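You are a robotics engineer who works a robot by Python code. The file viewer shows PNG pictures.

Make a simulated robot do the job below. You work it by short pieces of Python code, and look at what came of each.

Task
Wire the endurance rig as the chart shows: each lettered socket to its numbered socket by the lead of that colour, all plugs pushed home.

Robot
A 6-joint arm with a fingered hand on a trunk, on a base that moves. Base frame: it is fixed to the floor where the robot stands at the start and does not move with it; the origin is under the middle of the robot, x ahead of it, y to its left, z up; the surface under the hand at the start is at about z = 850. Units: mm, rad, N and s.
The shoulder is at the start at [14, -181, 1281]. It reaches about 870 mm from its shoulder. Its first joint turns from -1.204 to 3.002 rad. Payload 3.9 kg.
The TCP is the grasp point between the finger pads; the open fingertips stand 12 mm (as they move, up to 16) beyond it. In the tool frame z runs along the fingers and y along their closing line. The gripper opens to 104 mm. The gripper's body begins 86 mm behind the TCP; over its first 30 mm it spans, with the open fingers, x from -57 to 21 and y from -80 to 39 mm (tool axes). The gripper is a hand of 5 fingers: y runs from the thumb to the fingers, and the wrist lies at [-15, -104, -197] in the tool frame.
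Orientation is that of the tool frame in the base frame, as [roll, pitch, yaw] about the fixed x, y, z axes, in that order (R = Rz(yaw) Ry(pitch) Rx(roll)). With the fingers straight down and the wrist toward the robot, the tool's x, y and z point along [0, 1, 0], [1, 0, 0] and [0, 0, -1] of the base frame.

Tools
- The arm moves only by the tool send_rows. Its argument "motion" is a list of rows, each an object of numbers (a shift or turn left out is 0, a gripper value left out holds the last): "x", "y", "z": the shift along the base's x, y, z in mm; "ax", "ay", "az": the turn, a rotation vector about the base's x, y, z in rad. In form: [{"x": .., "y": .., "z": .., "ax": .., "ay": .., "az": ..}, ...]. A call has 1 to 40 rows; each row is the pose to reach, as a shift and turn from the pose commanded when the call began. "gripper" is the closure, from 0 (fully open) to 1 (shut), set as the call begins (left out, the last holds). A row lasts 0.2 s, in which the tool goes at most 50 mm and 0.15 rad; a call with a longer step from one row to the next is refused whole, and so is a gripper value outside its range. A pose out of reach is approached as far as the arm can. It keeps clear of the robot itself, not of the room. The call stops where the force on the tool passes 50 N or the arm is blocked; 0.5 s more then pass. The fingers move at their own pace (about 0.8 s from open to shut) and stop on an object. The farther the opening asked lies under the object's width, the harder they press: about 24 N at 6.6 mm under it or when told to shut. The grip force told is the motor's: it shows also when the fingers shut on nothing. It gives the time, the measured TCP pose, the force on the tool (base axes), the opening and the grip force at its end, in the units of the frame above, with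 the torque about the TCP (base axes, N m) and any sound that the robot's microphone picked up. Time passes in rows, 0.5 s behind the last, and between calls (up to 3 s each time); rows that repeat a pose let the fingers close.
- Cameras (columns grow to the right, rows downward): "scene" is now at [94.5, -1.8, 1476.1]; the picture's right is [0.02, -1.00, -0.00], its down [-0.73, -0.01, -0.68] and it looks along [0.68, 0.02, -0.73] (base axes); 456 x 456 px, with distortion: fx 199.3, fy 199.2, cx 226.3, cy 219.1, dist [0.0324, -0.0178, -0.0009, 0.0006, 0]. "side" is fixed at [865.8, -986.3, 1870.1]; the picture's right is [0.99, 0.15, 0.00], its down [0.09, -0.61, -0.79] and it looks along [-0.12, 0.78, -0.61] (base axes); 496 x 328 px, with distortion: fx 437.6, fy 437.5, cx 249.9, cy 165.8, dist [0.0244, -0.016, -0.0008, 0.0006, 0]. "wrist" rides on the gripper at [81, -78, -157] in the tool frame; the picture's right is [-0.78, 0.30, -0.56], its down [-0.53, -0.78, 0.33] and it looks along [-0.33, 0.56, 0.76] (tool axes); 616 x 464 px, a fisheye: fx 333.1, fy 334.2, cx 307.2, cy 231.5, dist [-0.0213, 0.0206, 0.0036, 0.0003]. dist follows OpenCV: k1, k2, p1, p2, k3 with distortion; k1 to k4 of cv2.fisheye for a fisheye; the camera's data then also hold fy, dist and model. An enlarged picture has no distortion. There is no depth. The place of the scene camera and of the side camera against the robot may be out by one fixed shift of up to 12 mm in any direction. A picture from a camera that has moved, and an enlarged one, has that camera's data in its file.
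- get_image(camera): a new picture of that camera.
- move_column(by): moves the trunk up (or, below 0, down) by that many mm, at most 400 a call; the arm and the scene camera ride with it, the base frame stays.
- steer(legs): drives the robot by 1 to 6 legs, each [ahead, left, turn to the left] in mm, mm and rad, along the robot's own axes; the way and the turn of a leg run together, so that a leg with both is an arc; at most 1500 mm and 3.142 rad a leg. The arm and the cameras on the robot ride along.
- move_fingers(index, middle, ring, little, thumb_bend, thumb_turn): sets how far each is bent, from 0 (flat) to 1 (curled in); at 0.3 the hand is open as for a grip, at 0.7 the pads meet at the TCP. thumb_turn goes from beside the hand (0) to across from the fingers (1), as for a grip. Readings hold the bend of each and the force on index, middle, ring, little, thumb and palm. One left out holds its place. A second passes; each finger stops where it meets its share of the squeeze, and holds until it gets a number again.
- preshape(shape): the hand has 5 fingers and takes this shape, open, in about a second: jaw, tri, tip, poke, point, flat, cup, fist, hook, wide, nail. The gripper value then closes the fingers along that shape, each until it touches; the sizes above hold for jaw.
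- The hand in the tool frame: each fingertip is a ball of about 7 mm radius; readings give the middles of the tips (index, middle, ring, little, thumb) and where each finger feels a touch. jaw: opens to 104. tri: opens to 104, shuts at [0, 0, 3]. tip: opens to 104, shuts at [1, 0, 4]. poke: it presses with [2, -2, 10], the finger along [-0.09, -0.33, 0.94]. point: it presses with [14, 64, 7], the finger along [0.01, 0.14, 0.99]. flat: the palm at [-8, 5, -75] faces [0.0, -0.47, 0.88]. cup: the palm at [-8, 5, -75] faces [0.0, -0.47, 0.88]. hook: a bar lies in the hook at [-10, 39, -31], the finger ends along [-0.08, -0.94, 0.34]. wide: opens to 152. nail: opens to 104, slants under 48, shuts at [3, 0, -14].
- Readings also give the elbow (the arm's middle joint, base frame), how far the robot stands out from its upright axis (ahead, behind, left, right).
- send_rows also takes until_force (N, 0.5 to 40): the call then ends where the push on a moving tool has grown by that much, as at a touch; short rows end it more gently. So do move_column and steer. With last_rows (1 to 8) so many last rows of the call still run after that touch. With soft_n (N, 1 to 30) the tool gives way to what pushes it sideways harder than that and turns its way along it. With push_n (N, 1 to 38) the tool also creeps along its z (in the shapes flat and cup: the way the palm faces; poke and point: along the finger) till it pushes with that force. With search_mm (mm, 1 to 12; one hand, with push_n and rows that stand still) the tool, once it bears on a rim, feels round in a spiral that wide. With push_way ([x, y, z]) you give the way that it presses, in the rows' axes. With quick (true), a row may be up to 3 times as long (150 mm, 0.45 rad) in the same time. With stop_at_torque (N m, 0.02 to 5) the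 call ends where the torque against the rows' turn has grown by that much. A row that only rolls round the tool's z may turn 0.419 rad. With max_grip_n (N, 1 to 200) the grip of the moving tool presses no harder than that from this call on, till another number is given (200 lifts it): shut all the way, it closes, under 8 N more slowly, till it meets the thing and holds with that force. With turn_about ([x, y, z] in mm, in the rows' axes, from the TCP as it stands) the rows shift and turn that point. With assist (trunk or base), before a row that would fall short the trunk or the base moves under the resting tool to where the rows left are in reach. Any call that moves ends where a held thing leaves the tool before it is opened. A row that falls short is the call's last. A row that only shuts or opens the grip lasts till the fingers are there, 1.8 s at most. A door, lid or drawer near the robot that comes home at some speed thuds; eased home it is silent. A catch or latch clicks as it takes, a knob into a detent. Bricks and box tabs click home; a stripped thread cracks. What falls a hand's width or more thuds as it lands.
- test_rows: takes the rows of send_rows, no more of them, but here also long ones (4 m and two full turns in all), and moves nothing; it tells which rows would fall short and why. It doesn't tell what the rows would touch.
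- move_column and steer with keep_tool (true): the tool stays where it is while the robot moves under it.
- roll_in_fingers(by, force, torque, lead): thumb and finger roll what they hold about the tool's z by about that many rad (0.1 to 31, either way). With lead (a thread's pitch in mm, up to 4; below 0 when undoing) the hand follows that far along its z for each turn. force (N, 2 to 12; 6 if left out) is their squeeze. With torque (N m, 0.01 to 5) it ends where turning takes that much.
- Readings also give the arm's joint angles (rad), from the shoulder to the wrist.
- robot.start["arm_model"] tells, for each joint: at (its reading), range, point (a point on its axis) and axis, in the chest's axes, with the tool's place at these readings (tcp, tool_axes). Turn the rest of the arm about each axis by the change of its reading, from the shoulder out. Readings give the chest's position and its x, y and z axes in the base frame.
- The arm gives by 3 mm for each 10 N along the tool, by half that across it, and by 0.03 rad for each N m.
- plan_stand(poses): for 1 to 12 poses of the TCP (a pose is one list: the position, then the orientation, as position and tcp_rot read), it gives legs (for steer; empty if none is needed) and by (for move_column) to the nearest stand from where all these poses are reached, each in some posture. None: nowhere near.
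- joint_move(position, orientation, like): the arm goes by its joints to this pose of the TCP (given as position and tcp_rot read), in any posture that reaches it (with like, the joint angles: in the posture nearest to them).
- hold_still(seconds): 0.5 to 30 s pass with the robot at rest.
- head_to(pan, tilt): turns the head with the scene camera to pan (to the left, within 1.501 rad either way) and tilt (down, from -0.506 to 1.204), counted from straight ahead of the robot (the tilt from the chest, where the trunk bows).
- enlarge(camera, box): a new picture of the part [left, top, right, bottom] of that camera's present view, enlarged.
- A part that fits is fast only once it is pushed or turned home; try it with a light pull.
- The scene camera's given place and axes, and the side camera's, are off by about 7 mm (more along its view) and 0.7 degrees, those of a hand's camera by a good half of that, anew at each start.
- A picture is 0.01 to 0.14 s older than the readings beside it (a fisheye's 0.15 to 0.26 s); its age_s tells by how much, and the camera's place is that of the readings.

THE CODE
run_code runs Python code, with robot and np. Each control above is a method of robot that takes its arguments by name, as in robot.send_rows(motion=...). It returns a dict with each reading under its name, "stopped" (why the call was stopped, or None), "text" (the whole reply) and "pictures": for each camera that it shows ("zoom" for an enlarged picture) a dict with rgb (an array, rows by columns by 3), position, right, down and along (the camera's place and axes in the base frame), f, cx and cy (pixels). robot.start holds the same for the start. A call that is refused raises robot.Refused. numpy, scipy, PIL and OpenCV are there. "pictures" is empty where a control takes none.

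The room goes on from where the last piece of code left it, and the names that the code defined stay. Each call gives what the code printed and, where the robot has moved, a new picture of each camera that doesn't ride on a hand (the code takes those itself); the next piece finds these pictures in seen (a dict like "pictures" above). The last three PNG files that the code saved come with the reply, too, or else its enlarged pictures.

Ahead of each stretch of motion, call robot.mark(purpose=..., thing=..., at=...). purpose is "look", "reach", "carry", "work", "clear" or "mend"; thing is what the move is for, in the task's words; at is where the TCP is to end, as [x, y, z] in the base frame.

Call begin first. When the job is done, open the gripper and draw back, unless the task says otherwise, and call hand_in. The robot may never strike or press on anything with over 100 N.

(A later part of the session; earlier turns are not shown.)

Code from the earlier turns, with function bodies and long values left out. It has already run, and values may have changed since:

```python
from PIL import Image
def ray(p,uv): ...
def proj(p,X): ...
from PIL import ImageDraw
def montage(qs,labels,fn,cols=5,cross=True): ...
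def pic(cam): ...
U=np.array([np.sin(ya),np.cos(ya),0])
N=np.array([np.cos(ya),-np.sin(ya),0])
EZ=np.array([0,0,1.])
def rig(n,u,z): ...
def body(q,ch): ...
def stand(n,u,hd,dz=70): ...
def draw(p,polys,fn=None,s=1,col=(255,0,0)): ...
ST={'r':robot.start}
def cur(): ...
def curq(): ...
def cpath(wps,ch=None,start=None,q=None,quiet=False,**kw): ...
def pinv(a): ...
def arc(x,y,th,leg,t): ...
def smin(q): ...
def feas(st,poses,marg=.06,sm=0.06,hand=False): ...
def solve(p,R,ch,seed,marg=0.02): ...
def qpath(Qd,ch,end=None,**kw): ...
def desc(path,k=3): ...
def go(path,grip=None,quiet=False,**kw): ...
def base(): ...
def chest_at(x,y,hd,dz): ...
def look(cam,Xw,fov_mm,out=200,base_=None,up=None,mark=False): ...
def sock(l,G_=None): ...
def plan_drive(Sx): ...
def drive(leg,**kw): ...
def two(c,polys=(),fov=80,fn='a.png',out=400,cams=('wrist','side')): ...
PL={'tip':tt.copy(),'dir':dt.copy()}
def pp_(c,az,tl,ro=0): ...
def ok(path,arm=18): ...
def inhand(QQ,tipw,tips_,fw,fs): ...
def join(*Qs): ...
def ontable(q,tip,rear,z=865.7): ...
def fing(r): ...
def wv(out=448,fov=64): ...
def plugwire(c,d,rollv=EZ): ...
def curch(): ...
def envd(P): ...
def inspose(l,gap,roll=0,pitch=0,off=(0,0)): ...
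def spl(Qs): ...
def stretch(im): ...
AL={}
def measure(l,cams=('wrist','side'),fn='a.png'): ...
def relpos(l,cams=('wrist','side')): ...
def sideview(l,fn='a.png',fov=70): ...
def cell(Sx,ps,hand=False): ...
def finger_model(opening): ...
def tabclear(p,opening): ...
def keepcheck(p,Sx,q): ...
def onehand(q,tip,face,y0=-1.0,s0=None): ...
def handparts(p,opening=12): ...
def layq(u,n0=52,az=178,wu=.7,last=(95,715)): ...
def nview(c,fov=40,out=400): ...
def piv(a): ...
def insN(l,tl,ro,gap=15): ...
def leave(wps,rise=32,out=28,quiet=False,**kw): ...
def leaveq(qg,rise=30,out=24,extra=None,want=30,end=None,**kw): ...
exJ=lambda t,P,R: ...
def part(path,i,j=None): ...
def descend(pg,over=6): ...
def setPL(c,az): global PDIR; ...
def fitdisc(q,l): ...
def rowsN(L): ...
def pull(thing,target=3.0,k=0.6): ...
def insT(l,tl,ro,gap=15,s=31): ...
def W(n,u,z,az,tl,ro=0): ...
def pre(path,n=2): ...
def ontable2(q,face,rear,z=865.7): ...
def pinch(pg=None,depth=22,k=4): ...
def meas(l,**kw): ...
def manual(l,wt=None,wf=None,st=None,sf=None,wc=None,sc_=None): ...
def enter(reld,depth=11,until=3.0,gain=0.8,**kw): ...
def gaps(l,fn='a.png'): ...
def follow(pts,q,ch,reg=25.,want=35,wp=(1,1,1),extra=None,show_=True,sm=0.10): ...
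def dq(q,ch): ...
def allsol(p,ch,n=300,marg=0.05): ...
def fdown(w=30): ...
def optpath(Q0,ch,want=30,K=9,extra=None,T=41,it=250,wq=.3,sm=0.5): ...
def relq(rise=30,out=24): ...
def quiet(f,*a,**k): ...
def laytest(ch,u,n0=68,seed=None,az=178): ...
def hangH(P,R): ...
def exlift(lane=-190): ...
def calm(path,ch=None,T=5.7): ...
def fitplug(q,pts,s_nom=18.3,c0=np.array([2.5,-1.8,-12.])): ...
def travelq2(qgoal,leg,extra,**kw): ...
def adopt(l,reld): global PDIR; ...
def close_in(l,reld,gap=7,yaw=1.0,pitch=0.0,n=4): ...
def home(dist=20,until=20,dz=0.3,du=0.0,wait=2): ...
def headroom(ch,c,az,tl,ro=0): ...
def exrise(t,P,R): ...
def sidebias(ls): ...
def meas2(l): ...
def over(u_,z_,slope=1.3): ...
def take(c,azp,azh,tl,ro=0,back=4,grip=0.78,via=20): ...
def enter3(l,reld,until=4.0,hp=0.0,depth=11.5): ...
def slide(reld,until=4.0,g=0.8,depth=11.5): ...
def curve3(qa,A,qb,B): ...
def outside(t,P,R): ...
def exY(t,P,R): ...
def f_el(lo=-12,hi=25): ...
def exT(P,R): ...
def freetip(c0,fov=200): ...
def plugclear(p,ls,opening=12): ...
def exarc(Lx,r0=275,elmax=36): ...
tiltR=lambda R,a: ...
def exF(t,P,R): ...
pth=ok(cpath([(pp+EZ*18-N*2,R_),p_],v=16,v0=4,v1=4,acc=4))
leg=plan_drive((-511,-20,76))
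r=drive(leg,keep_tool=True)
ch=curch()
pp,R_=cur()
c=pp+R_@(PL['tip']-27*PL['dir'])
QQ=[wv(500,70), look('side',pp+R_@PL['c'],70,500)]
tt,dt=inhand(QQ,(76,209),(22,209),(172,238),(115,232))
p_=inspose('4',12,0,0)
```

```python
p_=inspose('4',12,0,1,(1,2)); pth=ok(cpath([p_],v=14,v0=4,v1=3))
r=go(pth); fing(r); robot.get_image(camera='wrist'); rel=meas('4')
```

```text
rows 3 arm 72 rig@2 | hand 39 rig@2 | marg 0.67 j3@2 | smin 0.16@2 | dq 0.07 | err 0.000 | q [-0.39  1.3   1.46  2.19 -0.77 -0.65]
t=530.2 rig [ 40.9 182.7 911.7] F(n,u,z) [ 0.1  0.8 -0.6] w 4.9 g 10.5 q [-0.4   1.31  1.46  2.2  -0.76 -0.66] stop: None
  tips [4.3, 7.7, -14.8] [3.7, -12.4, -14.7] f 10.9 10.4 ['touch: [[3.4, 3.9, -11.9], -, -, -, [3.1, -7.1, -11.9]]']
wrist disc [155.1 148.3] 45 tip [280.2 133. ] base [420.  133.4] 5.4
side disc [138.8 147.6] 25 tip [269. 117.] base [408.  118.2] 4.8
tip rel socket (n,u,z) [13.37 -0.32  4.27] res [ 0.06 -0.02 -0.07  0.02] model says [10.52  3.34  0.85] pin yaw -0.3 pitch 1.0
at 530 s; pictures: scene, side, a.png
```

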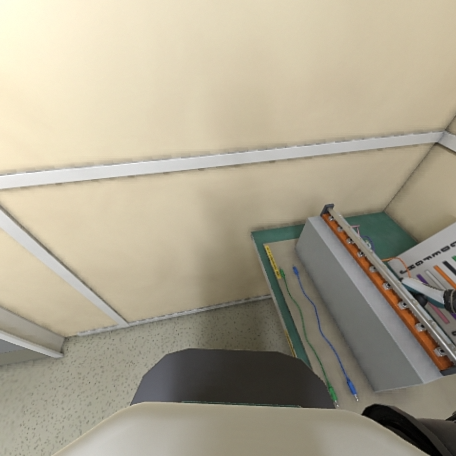

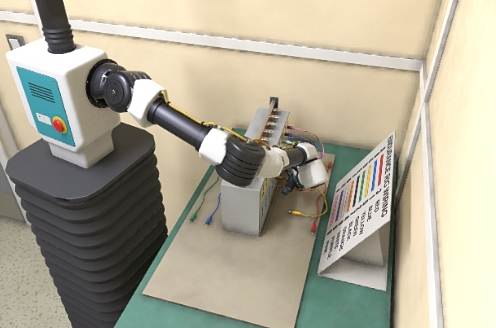

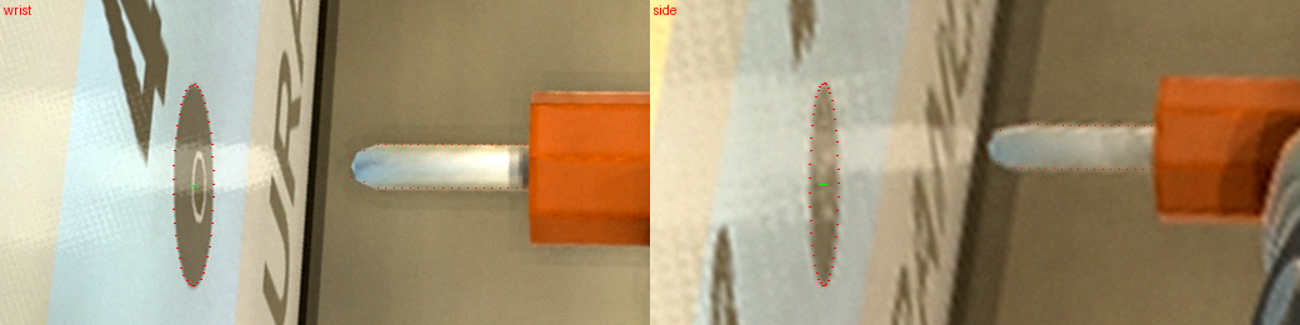

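```python
r=close_in('4',rel,5,1.0,0.0); robot.get_image(camera='wrist'); rel=meas('4')
```

```text
PL [29.2 -4.   1.2] [ 0.9  -0.07  0.43]
rows 5 arm 62 rig@4 | hand 29 rig@4 | marg 0.66 j3@1 | smin 0.16@4 | dq 0.02 | err 0.000 | q [-0.43  1.31  1.49  2.2  -0.73 -0.65]
t=531.8 rig [ 33.8 182.2 907.7] F(n,u,z) [ 0.2  0.6 -1.1] w 4.9 g 10.8 q [-0.43  1.31  1.49  2.2  -0.73 -0.65] stop: None
  tips [4.3, 7.7, -14.8] [3.7, -12.4, -14.7] f 10.9 10.3 ['touch: [[3.3, 4.4, -11.5], -, -, -, [3.9, -6.6, -12.0]]']
wrist disc [171.7 126.3] 33 tip [218.6 122.3] base [358.8 125.1] 6.0
side disc [161.9 132. ] 19 tip [221.5 131.7] base [360.6 132.8] 4.2
tip rel socket (n,u,z) [ 5.29  0.71 -0.56] res [ 0.25  0.   -0.24 -0.01] model says [ 6.28 -0.54  0.33] pin yaw 1.4 pitch -0.5
at 532 s; pictures: scene, side, a.png
```

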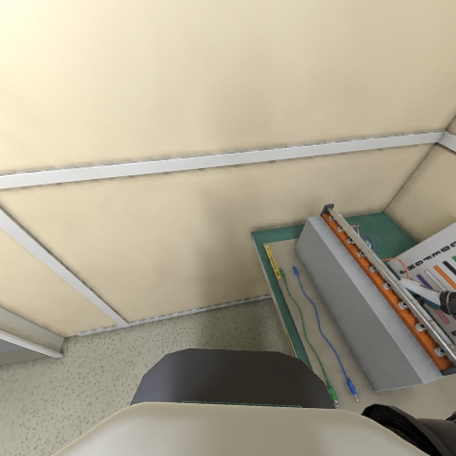

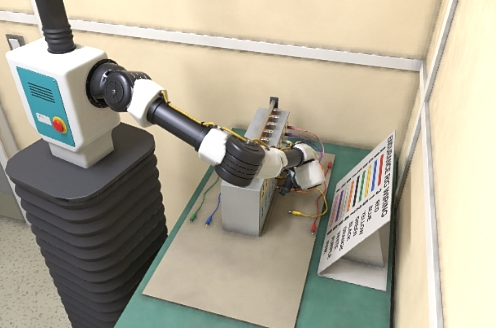

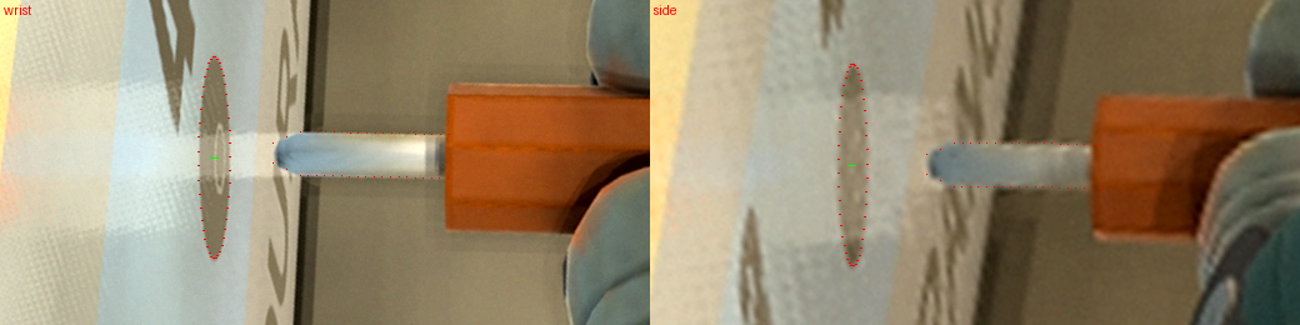

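```python
robot.mark(purpose='work',thing='orange plug into socket 4',at=(cur()[0]-N*19).tolist())
dep=slide(rel,until=4.0)
if dep>4.5 and ST['r']['grasp_force']>15:
    r=home(20,until=28,wait=0,du=-2.5); robot.get_image(camera='wrist'); gaps('4')
else:
    robot.get_image(camera='wrist'); sideview('4')
```

```text
t=533.7 rig [ 21.1 182.3 906.6] F(n,u,z) [-2.3  0.5 -0.2] w 3.5 g 18.9 q [-0.48  1.34  1.54  2.24 -0.66 -0.65] stop: stopped in row 6: the force on the tool changed by as much as was asked; the commanded pose now lies on the row's line, as far along as the tool got
  tips [3.8, 6.9, -13.0] [3.7, -12.4, -14.7] f 17.4 16.9 ['touch: [[3.8, 4.1, -11.1], -, -, -, [4.8, -7.2, -11.3]]']
moved [-12.8   0.   -1.1] pin in by 7.5 [([2.0, -36.0, -15.0], np.float64(3.5)), ([2.0, -36.0, -15.0], np.float64(4.0)), ([2.0, -36.0, -15.0], np.float64(5.5))]
rows 8 arm 30 rig@7 | hand 2 bar@7 | marg 0.56 j3@7 | smin 0.11@7 | dq 0.01 | err 0.000 | q [-0.56  1.4   1.62  2.3  -0.57 -0.65]
t=535.6 rig [ 11.7 182.3 908.3] F(n,u,z) [17.9  1.8 -1.3] w 4.2 g 23.8 q [-0.58  1.43  1.6   2.35 -0.55 -0.7 ] stop: None
  tips [3.8, 6.9, -13.0] [0.5, -11.9, -14.6] f 25.0 21.1 ['touch: [[4.0, 4.1, -10.4], -, -, -, [4.0, -7.8, -11.0]]', 'heard: snap']
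at 536 s; pictures: scene, side, a.png
```

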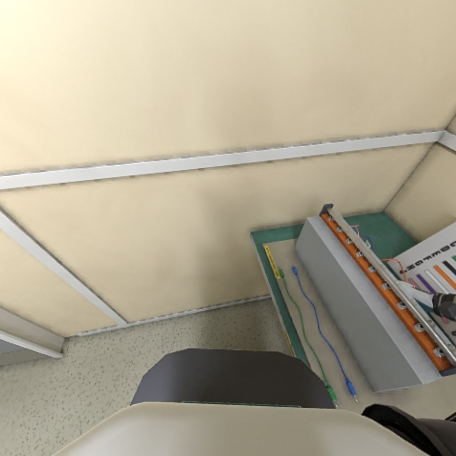

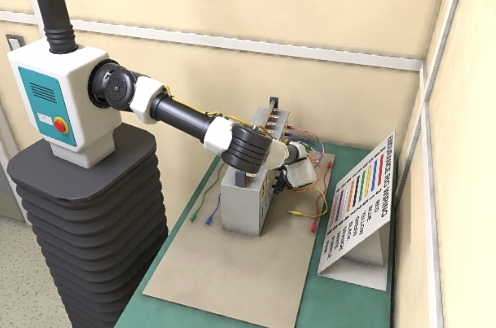

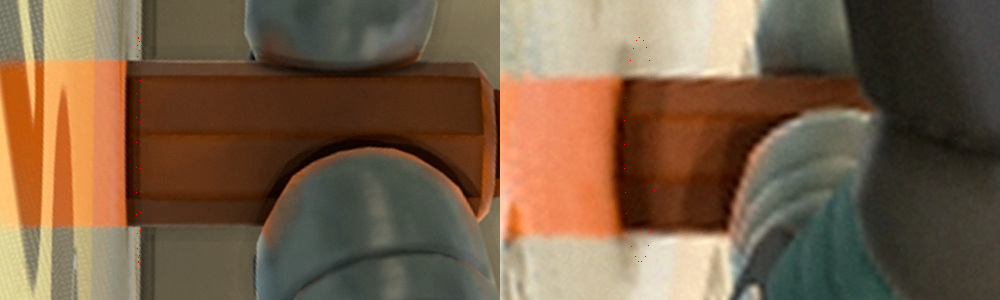

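```python
r=pull('orange plug in socket 4',3,0.67); robot.get_image(camera='wrist'); gaps('4')
q=look('side',rig(93,131,866),110,600); q['rgb']=stretch(q['rgb']); Qs_=q
q2=look('side',rig(100,170,910),300,600); Image.fromarray(np.hstack([q['rgb'],q2['rgb']])).save('b.png')
```

```text
t=536.6 rig [ 13.3 181.9 908.5] F(n,u,z) [-4.   2.  -2.8] w 3.7 g 23.7 q [-0.52  1.38  1.57  2.29 -0.62 -0.67] stop: None
  tips [3.8, 6.9, -13.0] [2.8, -11.5, -15.0] f 22.6 19.8 ['touch: [[4.4, 3.7, -9.9], -, -, -, [4.6, -6.8, -11.0]]']
at 537 s; pictures: scene, side, a.png, b.png
```

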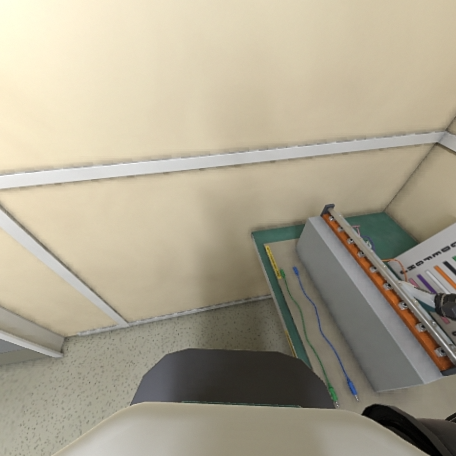

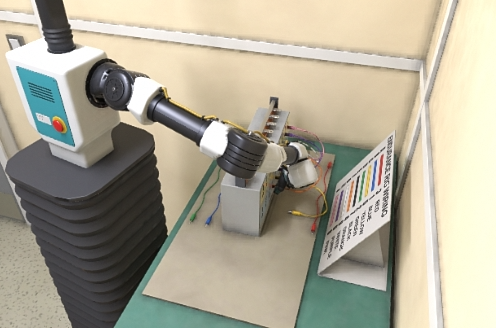

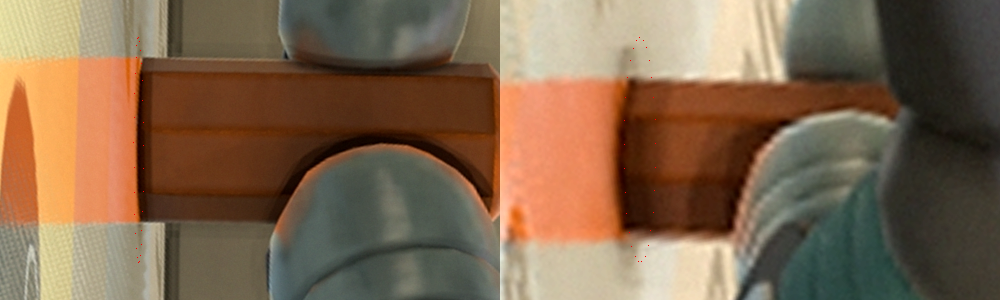

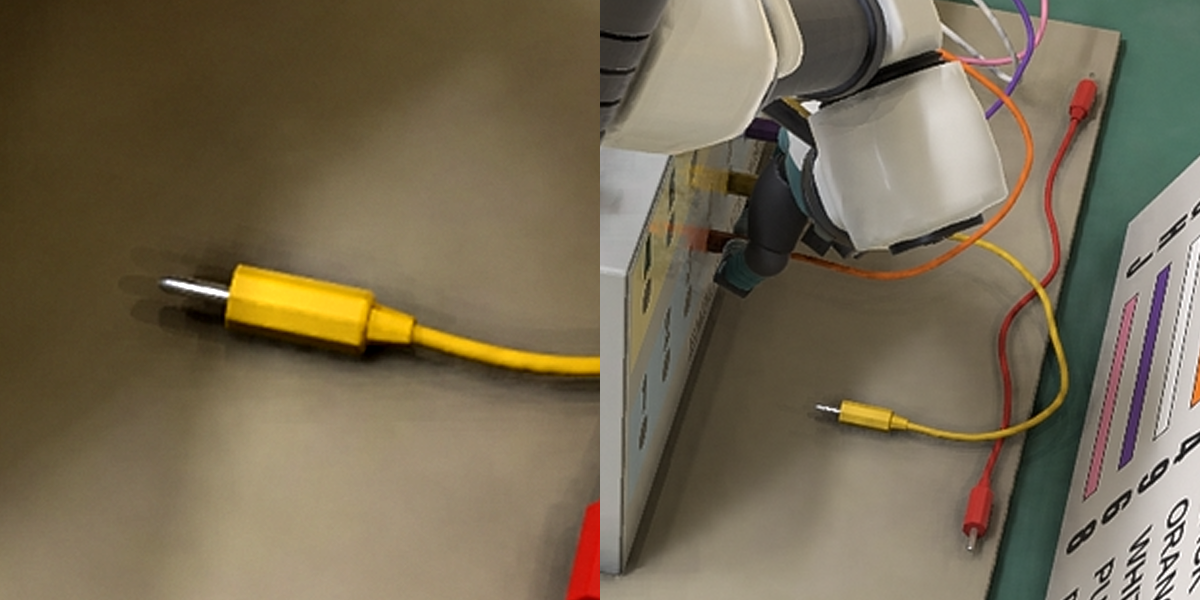

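```python
cY,azY=ontable(Qs_,(159,285),(414,330)); ch=curch()
print('here',[(az,headroom(ch,cY-4.5*pinv(azY),az,27)) for az in (184,180,176,172,168)])
for hd in (70,73,76):
    print('pick',hd,[(u,headroom(stand(-510,u,hd,68),cY,176,27)) for u in (-130,-100,-70,-40)])
for hd in (67,70,73,76):
    print('C',hd,[(u,cell((-510,u,hd,68),[insT('C',26,3,gap=15,s=33),insT('C',26,3,gap=-15,s=33)])) for u in (-160,-130,-100,-70,-40)])
```

```text
len 47.6 centre [ 94.1 128.7 865.7] az 179.7
here [(184, ' 25/0.14 h120 '), (180, ' 31/0.16 h110 '), (176, ' 37/0.17 h 90 '), (172, ' 44/0.18 h 80 '), (168, ' 51/0.19 h 60 ')]
pick 70 [(-130, ' 32/0.08 h120 '), (-100, ' 40/0.14 h120 '), (-70, ' 40/0.17 h120 '), (-40, ' 40/0.18 h120 ')]
pick 73 [(-130, ' 40/0.12 h120 '), (-100, ' 40/0.16 h120 '), (-70, ' 40/0.18 h120 '), (-40, ' 40/0.19 h120 ')]
pick 76 [(-130, ' 40/0.14 h120 '), (-100, ' 40/0.17 h120 '), (-70, ' 40/0.18 h120 '), (-40, ' 40/0.18 h100 ')]
C 67 [(-160, ' 66/0.29'), (-130, ' 67/0.29'), (-100, ' 67/0.26'), (-70, ' 67/0.21'), (-40, ' 67/0.13')]
C 70 [(-160, ' 67/0.28'), (-130, ' 67/0.26'), (-100, ' 67/0.21'), (-70, ' 67/0.13'), (-40, '     .  ')]
C 73 [(-160, ' 67/0.26'), (-130, ' 67/0.21'), (-100, ' 67/0.13'), (-70, '     .  '), (-40, '     .  ')]
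C 76 [(-160, ' 67/0.21'), (-130, ' 67/0.13'), (-100, '     .  '), (-70, '     .  '), (-40, '     .  ')]
at 537 s; pictures: none, as the robot has not moved
```

```python
pp,R_=cur()
rel_=cpath([(pp+N*14+EZ*2,R_),(pp+N*38+EZ*16-U*2,R_),(pp+N*54+EZ*28-U*16,R_)],quiet=False,v=2,v0=2,v1=2)[2]
ph=pp_(cY+30*EZ-4.5*pinv(azY),177,27,0); qh=feas(ch,[ph])[1][0]; dq(qh,ch)
qm=solve(*W(84,133,922,177,27,0),ch,qh); dq(qm,ch)
Qd=join(rel_,spl([rel_[-1],qm,qh])[1:])
pth=ok(qpath(Qd,ch,end=ph,v=24,acc=5,v0=4,v1=5)); 
for q in pth[2]: dq(q,ch)
```

```text
rows 35 arm 43 rig@0 | hand 13 bar@0 | marg 0.40 j3@34 | smin 0.11@34 | dq 0.02 | err 0.000 | q [-0.48  1.44  1.36  2.46 -0.8  -0.82]
[ 94. 129. 882.] az -179 el   1 z [-0.5  0.  -0.9] [-0.22  1.17  1.08  2.17 -1.06 -0.91] (42, 'table', 5) [0.18]
[ 84. 133. 922.] az -179 el   1 z [-0.5  0.  -0.9] [-0.47  1.39  1.24  2.48 -0.91 -0.94] (77, 'rig', 5) [0.13]
rows 12 arm 43 rig@0 | hand 13 bar@0 | marg 0.38 j3@6 | smin 0.11@5 | dq 0.14 | err 0.000 | q [-0.22  1.17  1.08  2.17 -1.06 -0.91]
[ 13. 182. 908.] az  180 el   1 z [-0.4  0.  -0.9] [-0.52  1.37  1.56  2.28 -0.63 -0.67] (13, 'bar', 5) [0.13]
[ 19. 182. 909.] az  180 el   1 z [-0.4  0.  -0.9] [-0.49  1.36  1.54  2.27 -0.66 -0.67] (18, 'bar', 5) [0.14]
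[ 29. 182. 911.] az  180 el   1 z [-0.4  0.  -0.9] [-0.46  1.34  1.5   2.25 -0.7  -0.67] (28, 'bar', 5) [0.14]
[ 42. 181. 918.] az  180 el   1 z [-0.4  0.  -0.9] [-0.43  1.34  1.46  2.26 -0.75 -0.69] (42, 'bar', 5) [0.14]
[ 57. 178. 928.] az  180 el   1 z [-0.4  0.  -0.9] [-0.42  1.37  1.41  2.32 -0.79 -0.72] (60, 'rig', 5) [0.13]
[ 68. 165. 936.] az  180 el   1 z [-0.4  0.  -0.9] [-0.48  1.43  1.36  2.46 -0.8  -0.82] (72, 'rig', 5) [0.11]
[ 79. 148. 930.] az -179 el   1 z [-0.4  0.  -0.9] [-0.47  1.41  1.29  2.48 -0.86 -0.91] (76, 'rig', 5) [0.12]
[ 85. 129. 919.] az -180 el   2 z [-0.5  0.  -0.9] [-0.46  1.38  1.22  2.48 -0.92 -0.94] (75, 'chart', 5) [0.13]
[ 91. 118. 905.] az  180 el   3 z [-0.5  0.  -0.9] [-0.39  1.3   1.15  2.39 -0.99 -0.93] (61, 'chart', 5) [0.15]
[ 94. 120. 894.] az -180 el   2 z [-0.5  0.  -0.9] [-0.31  1.24  1.11  2.29 -1.03 -0.92] (53, 'table', 5) [0.16]
[ 95. 125. 886.] az -179 el   2 z [-0.5  0.  -0.9] [-0.26  1.2   1.09  2.22 -1.05 -0.91] (46, 'table', 5) [0.17]
[ 94. 129. 882.] az -179 el   1 z [-0.5  0.  -0.9] [-0.22  1.17  1.08  2.17 -1.06 -0.91] (42, 'table', 5) [0.18]
at 537 s; pictures: none, as the robot has not moved
```

```python
pth=ok(cpath([(pp+N*14+EZ*2,R_),(pp+N*38+EZ*16-U*2,R_),(pp+N*56+EZ*27-U*18,R_),W(86,134,918,177,27,0),ph],v=24,acc=5,v0=4,v1=5)); desc(pth,1)
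robot.mark(purpose='clear',thing='orange plug in socket 4',at=pth[0][4].tolist())
r=go(pre(part(pth,0,5),2),grip=0.85); fing(r)
robot.mark(purpose='reach',thing='free yellow plug',at=(ph[0]-EZ*28).tolist())
r=go(part(pth,4),grip=0.78); fing(r)
robot.get_image(camera='wrist'); QQ=two(cY,plugwire(cY,pinv(azY)),80,'a.png',500)
q=look('side',rig(90,170,920),300,600); Image.fromarray(q['rgb']).save('b.png')
```

```text
rows 11 arm 43 rig@0 | hand 13 bar@0 | marg 0.38 j3@6 | smin 0.11@5 | dq 0.14 | err 0.000 | q [-0.22  1.17  1.08  2.17 -1.06 -0.91]
   0 [ 13. 182. 908.] pin az 176 el -0
   1 [ 19. 182. 909.] pin az 176 el -0
   2 [ 29. 182. 911.] pin az 176 el -0
   3 [ 42. 181. 918.] pin az 176 el -0
   4 [ 58. 177. 929.] pin az 176 el -0
   5 [ 71. 162. 935.] pin az 176 el -0
   6 [ 80. 144. 928.] pin az 177 el -0
   7 [ 88. 133. 914.] pin az 177 el 0
   8 [ 92. 130. 900.] pin az 177 el 0
   9 [ 94. 129. 889.] pin az 177 el 0
   10 [ 94. 129. 882.] pin az 177 el 0
t=540.2 rig [ 61.1 176.  928.2] F(n,u,z) [-0.2 -0.2  0.5] w 16.0 g 0.1 q [-0.42  1.37  1.4   2.32 -0.79 -0.73] stop: None
  tips [3.3, 14.5, -14.2] [2.3, -16.5, -14.9] f 0.0 0.1 []
t=541.7 rig [ 96.4 127.4 880.8] F(n,u,z) [0.4 0.1 0.3] w 22.8 g 0.1 q [-0.22  1.17  1.08  2.18 -1.05 -0.91] stop: None
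  tips [3.1, 19.2, -12.4] [1.4, -20.4, -15.6] f 0.0 0.0 []
at 542 s; pictures: scene, side, a.png, b.png
```

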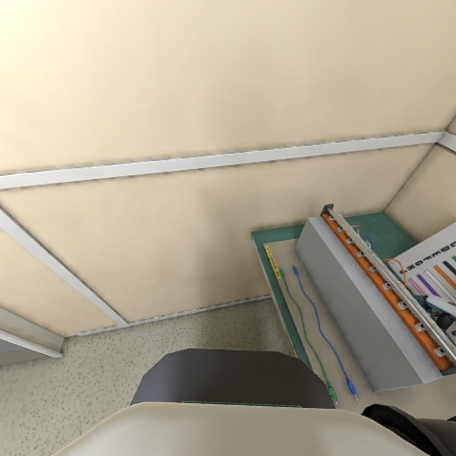

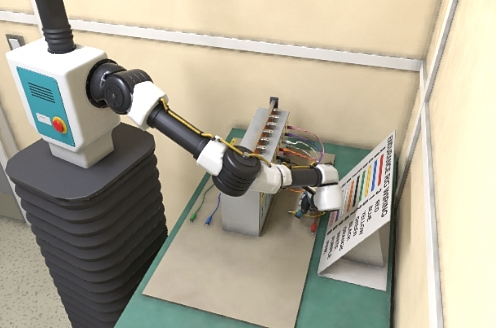

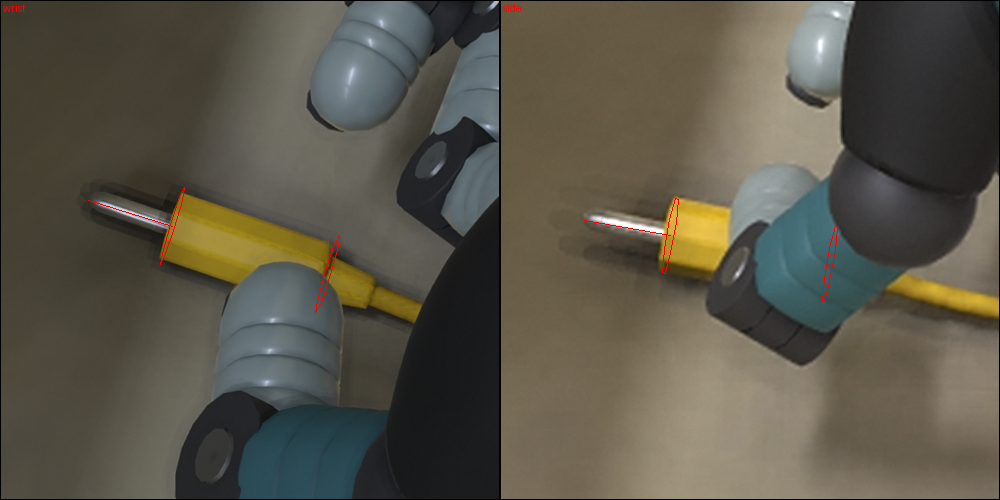

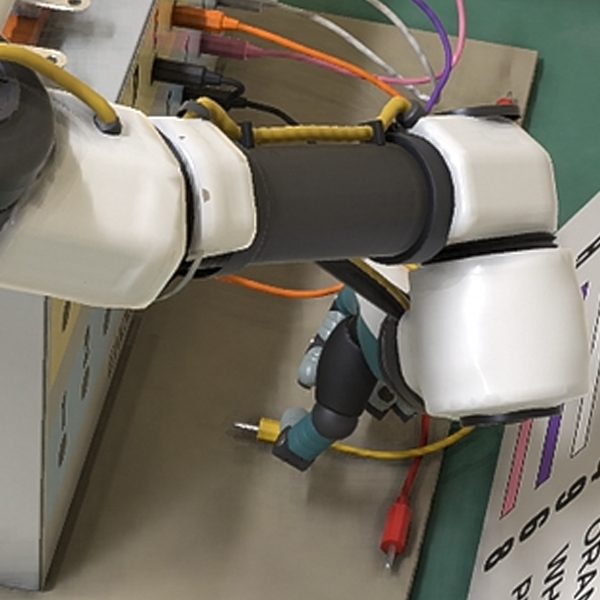

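```python
c,az=ontable(QQ[0],(90,196),(374,297))
pg=pp_(c+2.5*EZ-4.5*pinv(az),177,27,-0.5); print(cell(curch(),[pg],True))
r=pinch(pg); setPL(c,az)
robot.get_image(camera='wrist'); QQ=two(c,plugwire(c,pinv(az)),80,'a.png',500)
```

```text
len 48.2 centre [ 94.  128.3 865.7] az 177.0
 14/0.17
t=544.0 rig [ 94.2 127.4 853.5] F(n,u,z) [-0.9 -1.8  0.8] w 22.8 g 0.2 q [-0.11  1.07  0.98  2.06 -1.11 -0.95] stop: stopped in row 9: the force on the tool changed by as much as was asked; the commanded pose now lies on the row's line, as far along as the tool got
tip heights [867.82 868.06]
t=546.5 rig [ 94.4 129.4 852.9] F(n,u,z) [-0.2 -0.9  4.6] w 6.0 g 5.9 q [-0.1   1.06  0.97  2.05 -1.12 -0.95] stop: None
  tips [4.0, 8.6, -14.3] [2.7, -13.1, -15.6] f 6.3 7.2 ['touch: [[2.7, 4.1, -12.9], -, -, -, [3.4, -9.5, -11.8]]']
PL [30.2 -1.1  0.9] [ 0.89 -0.    0.45] pinch from face 17.6 c [  2.   -1.1 -13.3]
at 547 s; pictures: scene, side, a.png
```

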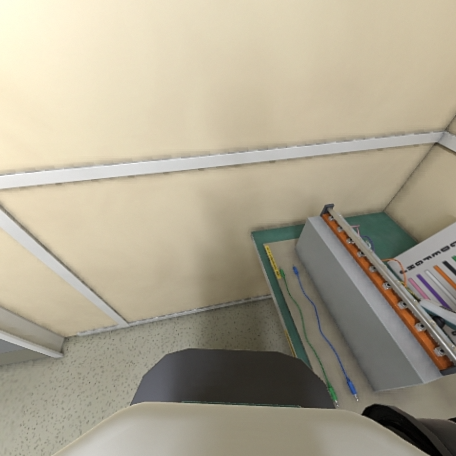

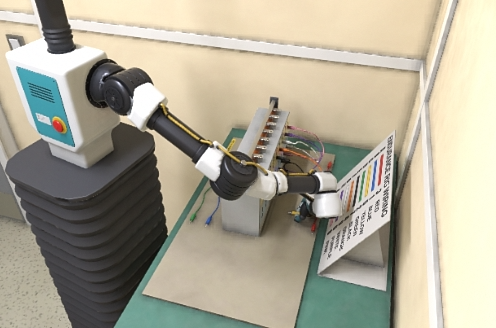

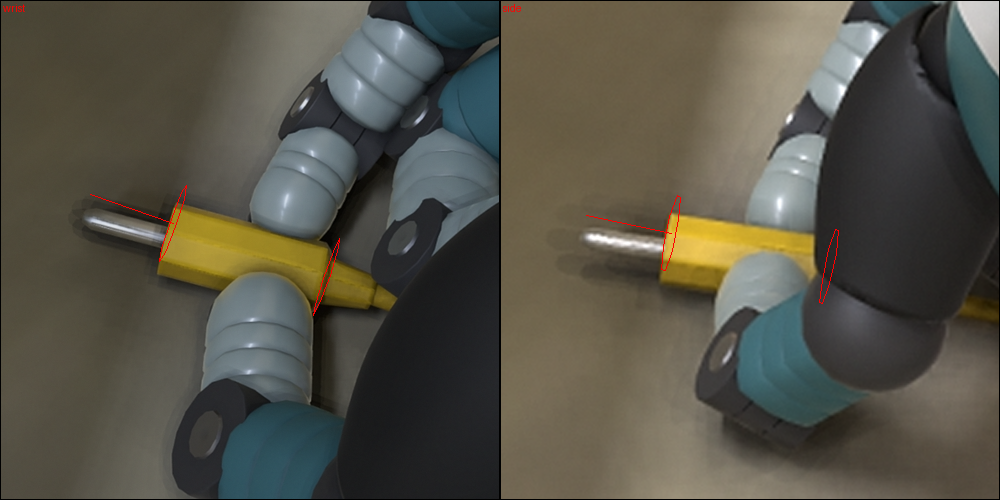

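```python
c,az=ontable(QQ[0],(84,216),(374,297)); setPL(c,az); pp,R_=cur()
pth=ok(cpath([(pp+EZ*20-N*3,R_),(pp+EZ*62-N*16,R_)],v=18,v0=4,v1=4,acc=4))
robot.mark(purpose='carry',thing='yellow plug into socket C',at=inspose('C',13,3,0)[0].tolist())
r=go(pre(pth,3),grip=1.0,max_grip_n=200); fing(r)
SC=(-511,-112,72.5); leg=plan_drive(SC)
print([cell(chest_at(*arc(*base(),leg,t),68),[cur()]) for t in (0,.3,.6,1)], cell(stand(*SC,68),[inspose('C',13,3,0),inspose('C',-15,3,0)]))
```

```text
len 47.9 centre [ 94.2 126.1 865.7] az -178.8
PL [29.8 -5.1  0.7] [ 0.89 -0.07  0.45] pinch from face 17.4 c [  1.8  -2.8 -13.4]
rows 8 arm 35 chart@0 | hand 13 table@0 | marg 0.35 j3@7 | smin 0.13@7 | dq 0.10 | err 0.000 | q [-0.5   1.39  1.25  2.51 -0.88 -0.97]
t=548.9 rig [ 79.5 128.9 913.1] F(n,u,z) [ 0.2  0.7 -0.6] w 4.1 g 10.8 q [-0.5   1.39  1.26  2.52 -0.87 -0.97] stop: None
  tips [6.6, 7.7, -13.0] [2.7, -13.1, -15.6] f 10.3 9.8 ['touch: [[4.8, 2.9, -12.0], -, -, -, [4.4, -7.2, -12.0]]']
leg [-84.493, -22.987, -0.061] gaps [19, 18, 18, 17, 17, 17, 18] ((68, 'rig', 5, np.float64(0.0)), 17, 44)
[' 78/0.14', ' 76/0.18', ' 76/0.21', ' 75/0.22']  63/0.16
at 549 s; pictures: scene, side
```

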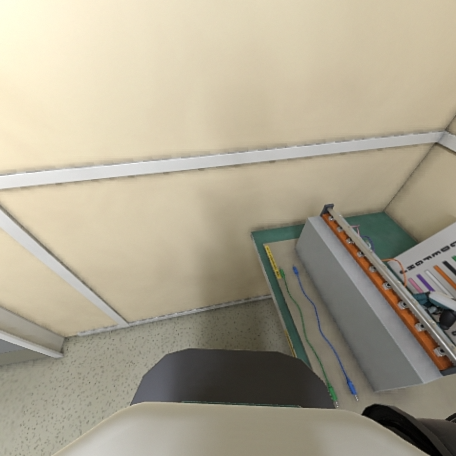

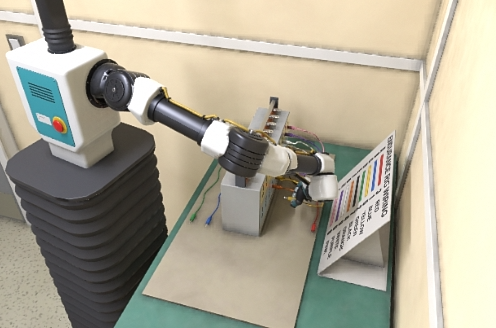

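```python
r=drive(leg,keep_tool=True); fing(r); ch=curch()
p_=inspose('C',13,3,0); pth=ok(cpath([(p_[0]+N*18-EZ*25,p_[1]),p_],v=22,v0=4,v1=3,acc=4))
r=go(pth); fing(r); robot.get_image(camera='wrist'); rel=meas('C')
q=look('side',rig(90,170,940),300,500); Image.fromarray(q['rgb']).save('b.png')
```

```text
t=551.5 rig [ 79.5 129.  913.3] F(n,u,z) [ 1.   0.1 -0.2] w 4.3 g 10.7 q [ 0.14  0.97  1.19  1.7  -1.19 -0.58] stop: None
stand [-509. -109.] 72.4 gap [16. 47.]
  tips [6.6, 7.7, -13.0] [2.7, -13.1, -15.6] f 9.4 9.5 ['touch: [[5.5, 3.0, -11.4], -, -, -, [4.9, -7.3, -11.8]]']
rows 9 arm 76 chart@0 | hand 46 rig@8 | marg 0.82 j4@1 | smin 0.17@8 | dq 0.08 | err 0.000 | q [-0.09  1.24  1.59  1.82 -1.01 -0.24]
t=553.6 rig [ 39.2 135.8 992. ] F(n,u,z) [-0.4  0.1 -0.6] w 4.2 g 11.1 q [-0.09  1.24  1.59  1.83 -1.   -0.24] stop: None
  tips [6.6, 7.7, -13.0] [4.4, -12.8, -14.4] f 9.4 9.3 ['touch: [[6.6, 3.1, -12.1], -, -, -, [5.0, -7.8, -13.0]]']
wrist disc [142.3 140.1] 32 tip [235.8  94.7] base [375.3 110.9] 5.6
side disc [120.1 140.7] 9 tip [276.6 121.9] base [413.4 145.5] 2.7
Traceback (most recent call last):
  File "code155", line 3, in meas
    rel=measure(l,**kw); Image.open('a.png').resize((1300,325),Image.BICUBIC).save('a.png'); return rel
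  File "code88", line 43, in measure
    Image.fromarray(np.hstack(ims)).save(fn); return relpos(l,cams)
                                                     ~~~~~~^^^^^^^^
  File "code88", line 48, in relpos
    so=least_squares(rs,X0_); out.append(so.x)
  File "code88", line 47, in rs
    def rs(v): return np.concatenate([((proj(AL[c]['q'],v)-proj(AL[c]['q'],sock(l)))-(AL[c][key]-AL[c]['c']))/SC*[.4,1] for c in cams]+[(v-X0_)*0.04])
                                      ~~~~~~~~~~~~~~~~~~~~~~~~~~~~~~~~~~~~~~~~~~~~~~~~~~~~~~~~~~~~~~~~~~~~~~~^~~
ValueError: operands could not be broadcast together with shapes (2,) (3,)
at 554 s; pictures: scene, side, a.png
```

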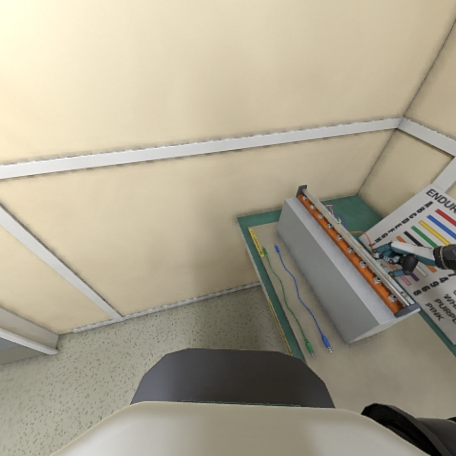

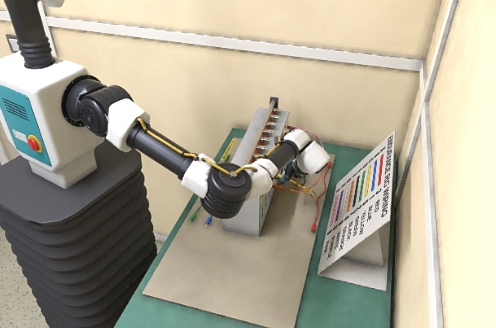

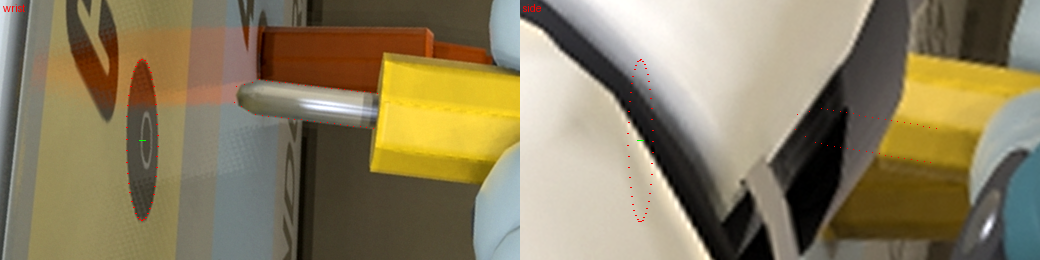

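```python
SCst=SC; SC=10.0
CS=pic('side')['position']
def vis(q,ch,X):
    P,r,ids=body(q,ch); d=(X-CS)/np.linalg.norm(X-CS); v=P-CS; s=v@d; dist=np.linalg.norm(v-s[:,None]*d,axis=1)-r
    dist[(s>np.linalg.norm(X-CS))|(ids>=5)]=999; return round(float(dist.min()))
cF_=stand(-509,18,76,68)
print('F13',[vis(np.array([-0.12,1.28,1.56,1.86,-1.01,-0.28]),cF_,sock('F')+N*n) for n in (0,13,27)],'F5',[vis(np.array([-0.24,1.38,1.64,1.92,-0.87,-0.24]),cF_,sock('F')+N*n) for n in (0,13,27)])
print('now',[vis(curq(),ch,sock('C')+N*n) for n in (0,13,27)])
for ro in (3,0,-4,-8):
  for pit in (0,-4,-8):
    p_=inspose('C',7,ro,pit); q=solve(*p_,ch,curq()); q2=solve(p_[0]-N*24,p_[1],ch,curq())
    if q is not None: print(ro,pit,q.round(2),[vis(q,ch,sock('C')+N*n) for n in (0,7,21)],smin(q).round(2),None if q2 is None else smin(q2).round(2))
```

```text
F13 [-22, -16, -8] F5 [-6, -2, 4]
now [-19, -10, -2]
3 0 [-0.11  1.25  1.62  1.83 -0.98 -0.23] [-19, -14, -4] [0.17] [0.14]
3 -4 [-0.19  1.32  1.68  1.8  -0.88 -0.2 ] [-18, -13, -3] [0.14] [0.1]
3 -8 [-0.28  1.41  1.75  1.78 -0.75 -0.15] [-13, -8, 1] [0.1] [0.02]
0 0 [-0.16  1.29  1.61  1.93 -0.9  -0.3 ] [-21, -16, -6] [0.16] [0.12]
0 -4 [-0.25  1.37  1.68  1.92 -0.78 -0.28] [-20, -15, -5] [0.12] [0.07]
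0 -8 [-0.35  1.49  1.74  1.93 -0.63 -0.27] [-8, -5, 4] [0.07] [0.01]
-4 0 [-0.22  1.34  1.6   2.07 -0.8  -0.43] [-24, -19, -9] [0.14] [0.1]
-4 -4 [-0.31  1.43  1.67  2.1  -0.68 -0.44] [-20, -16, -6] [0.1] [0.05]
-4 -8 [-0.44  1.58  1.71  2.21 -0.51 -0.5 ] [3, 5, 11] [0.05] None
-8 0 [-0.27  1.37  1.58  2.23 -0.74 -0.58] [-27, -22, -12] [0.13] [0.09]
-8 -4 [-0.36  1.47  1.64  2.29 -0.61 -0.62] [-20, -16, -7] [0.09] [0.05]
-8 -8 [-0.48  1.61  1.67  2.48 -0.47 -0.76] [7, 9, 14] [0.05] None
at 554 s; pictures: none, as the robot has not moved
```

```python
print(sidebias(['A','1','2','3']).round(1))
pp,R_=cur(); c=sock('C')+N*36; b=pic('side'); d=c-b['position']; d/=np.linalg.norm(d); up=np.cross(N,d); up*=np.sign(np.cross(d,up)@N)
qS=look('side',c,45,900,b,up=up); im=Image.fromarray(stretch(qS['rgb'])); dr=ImageDraw.Draw(im)
for n in (20,30,40,50): x,y=proj(qS,sock('C')+N*n); dr.line([x-5,y,x+5,y],fill=(255,0,0)); dr.line([x,y-5,x,y+5],fill=(255,0,0))
im.save('a.png'); print(proj(qS,sock('C')+N*30))
```

```text
[[-6.   4.5 19.7]
 [-6.9  1.  36.3]
 [-7.4  3.5 39.8]
 [-8.5  3.5 29.9]]
[331. 450.]
at 554 s; pictures: a.png
```

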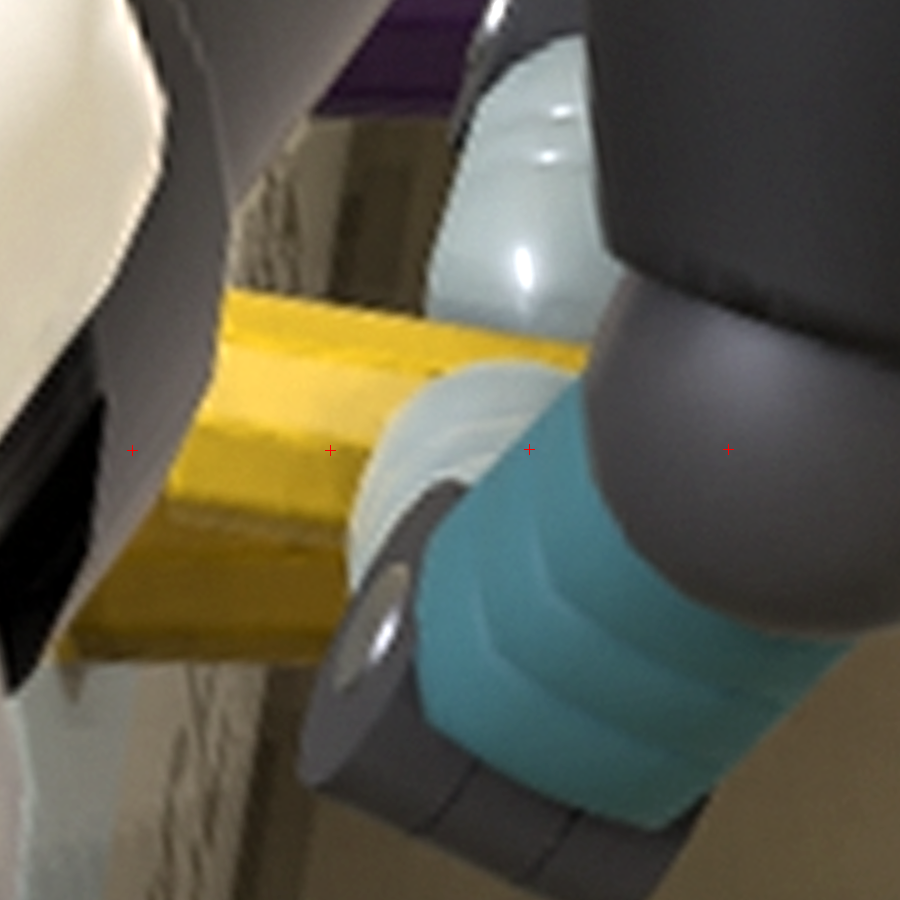

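```python
def conv(qf,uv,qt): return proj(qt,qf['position']+ray(qf,uv)*1400)
SB=np.array([-7,3.5])
def sideset(l,qS,face,slope,pxmm=20):
    a=np.arctan(slope); tip=np.array(face)-14*pxmm*np.array([np.cos(a),np.sin(a)]); A=AL['side']
    A['f']=conv(qS,face,A['q']); A['t']=conv(qS,tip,A['q']); A['c']=proj(A['q'],sock(l))+SB; return relpos(l)
quiet(measure,'C'); rel=sideset('C',qS,(186,402),0.162)
```

```text
tip rel socket (n,u,z) [9.62 3.31 3.74] res [-0.09  0.    0.1   0.01] model says [11.41  0.58  0.73] pin yaw 3.3 pitch 9.1
at 554 s; pictures: a.png
```

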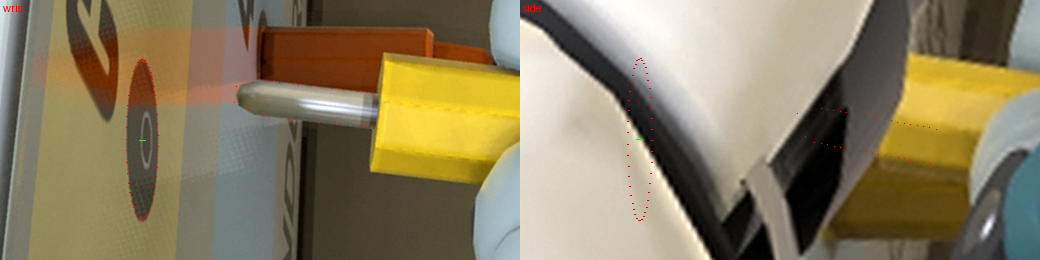

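```python
r=close_in('C',rel,5,1.0,0.55); robot.get_image(camera='wrist'); quiet(measure,'C'); Image.open('a.png').resize((1300,325),Image.BICUBIC).save('a.png')
rel=relpos('C',('wrist',))
pp,R_=cur(); q2=solve(pp-N*28,R_,ch,curq()); print(np.degrees(np.arcsin(R_[2,0])),None if q2 is None else smin(q2))
def sidezoom(l,n=30,fn='b.png'):
    c=sock(l)+N*n; b=pic('side'); d=c-b['position']; d/=np.linalg.norm(d); up=np.cross(N,d); up*=np.sign(np.cross(d,up)@N)
    qS=look('side',c,45,900,b,up=up); im=Image.fromarray(stretch(qS['rgb'])); dr=ImageDraw.Draw(im)
    for k in (0,10,20,30,40,50): x,y=proj(qS,sock(l)+N*k); dr.line([x-5,y,x+5,y],fill=(255,0,0)); dr.line([x,y-5,x,y+5],fill=(255,0,0))
    im.save(fn); return qS
qS=sidezoom('C',25)
```

```text
PL [33.  -2.7 -1.2] [ 0.95 -0.02  0.31]
rows 5 arm 80 rig@4 | hand 36 rig@4 | marg 0.86 j2@4 | smin 0.16@4 | dq 0.03 | err 0.000 | q [-0.13  1.27  1.65  1.78 -0.96 -0.26]
t=554.7 rig [ 36.1 133.2 989.7] F(n,u,z) [-0.3  1.   0.4] w 4.2 g 10.8 q [-0.13  1.27  1.66  1.77 -0.96 -0.26] stop: None
  tips [5.1, 8.0, -13.0] [4.4, -12.8, -14.4] f 9.3 9.3 ['touch: [[4.9, 3.9, -12.2], -, -, -, [5.0, -8.6, -12.9]]']
tip rel socket (n,u,z) [ 6.17  0.19 -0.8 ] res [-0.  0.] model says [ 5.19 -0.99 -1.22] pin yaw 1.6 pitch 4.3
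21.829691994484364 [0.12]
at 555 s; pictures: scene, side, a.png, b.png
```

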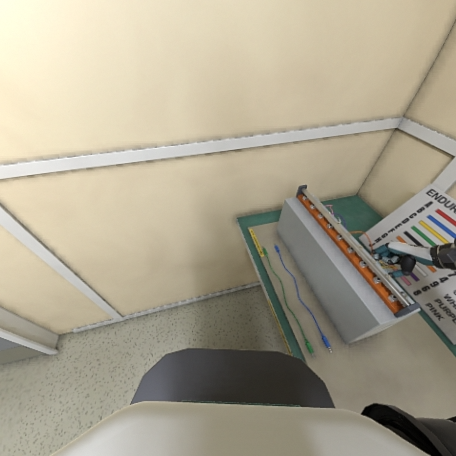

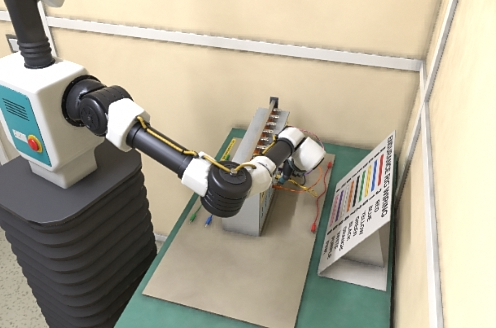

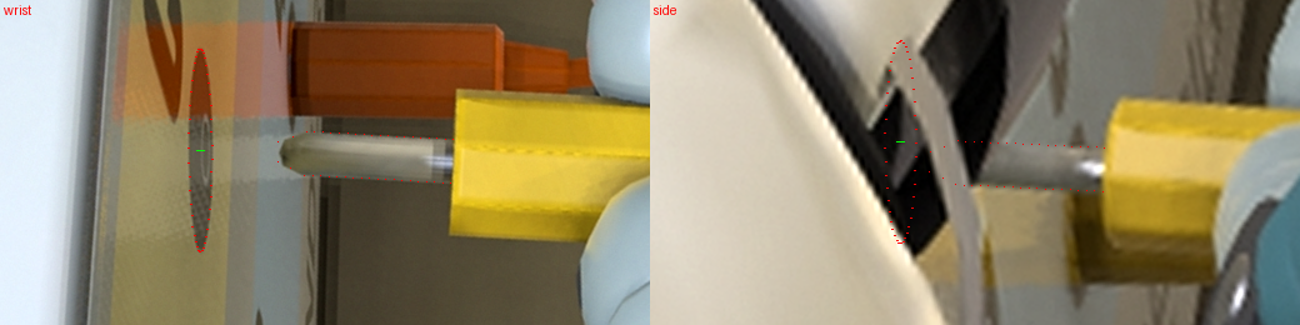

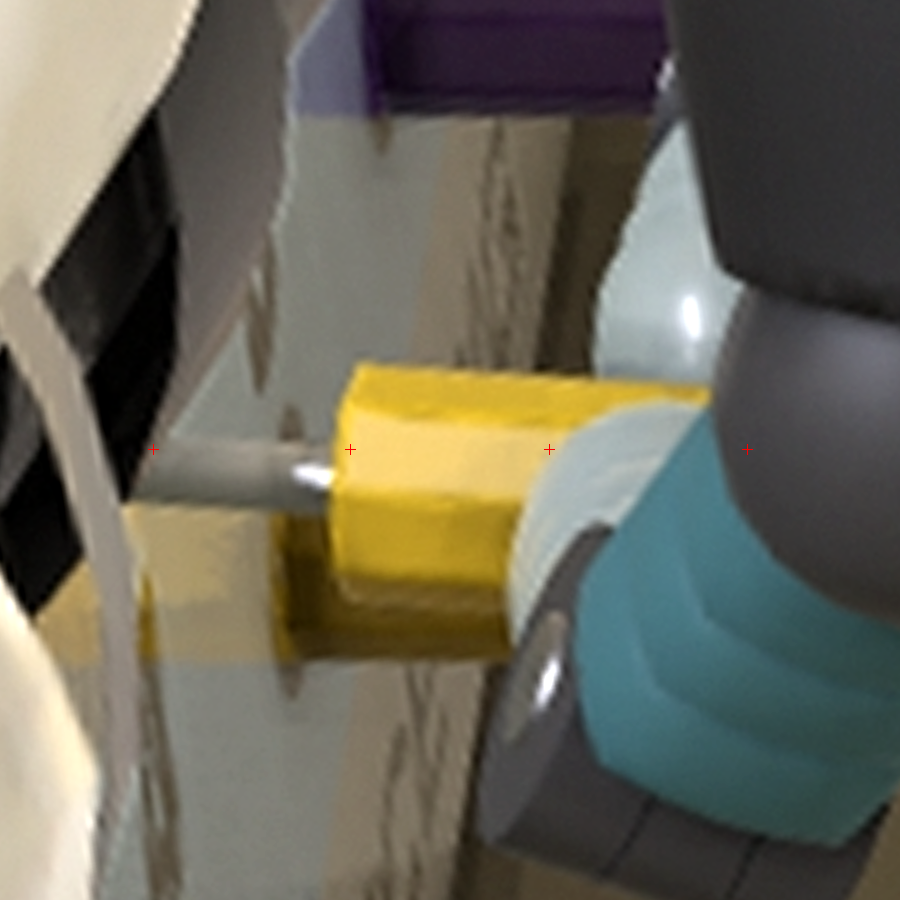

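```python
rel=sideset('C',qS,(345,480),0.063)
robot.mark(purpose='work',thing='yellow plug into socket C',at=(cur()[0]-N*19).tolist())
dep=slide(rel,until=4.0)
robot.get_image(camera='wrist'); sideview('C')
```

```text
tip rel socket (n,u,z) [ 6.23  0.   -0.35] res [ 0.   -0.   -0.01  0.  ] model says [ 5.19 -0.99 -1.22] pin yaw 2.1 pitch 3.0
t=556.8 rig [ 20.9 133.1 991.6] F(n,u,z) [-2.1 -1.5 -1.3] w 4.2 g 19.4 q [-0.19  1.31  1.72  1.79 -0.9  -0.22] stop: stopped in row 6: the force on the tool changed by as much as was asked; the commanded pose now lies on the row's line, as far along as the tool got
  tips [3.6, 7.9, -13.8] [4.0, -13.3, -15.0] f 16.6 16.6 ['touch: [[4.0, 3.0, -11.3], -, -, -, [5.0, -7.2, -12.1]]']
moved [-15.2  -0.1   1.9] pin in by 8.9 [([2.0, -36.0, -15.0], np.float64(4.0)), ([2.0, -36.0, -15.0], np.float64(4.5)), ([2.0, -36.0, -15.0], np.float64(6.0))]
at 557 s; pictures: scene, side, a.png
```

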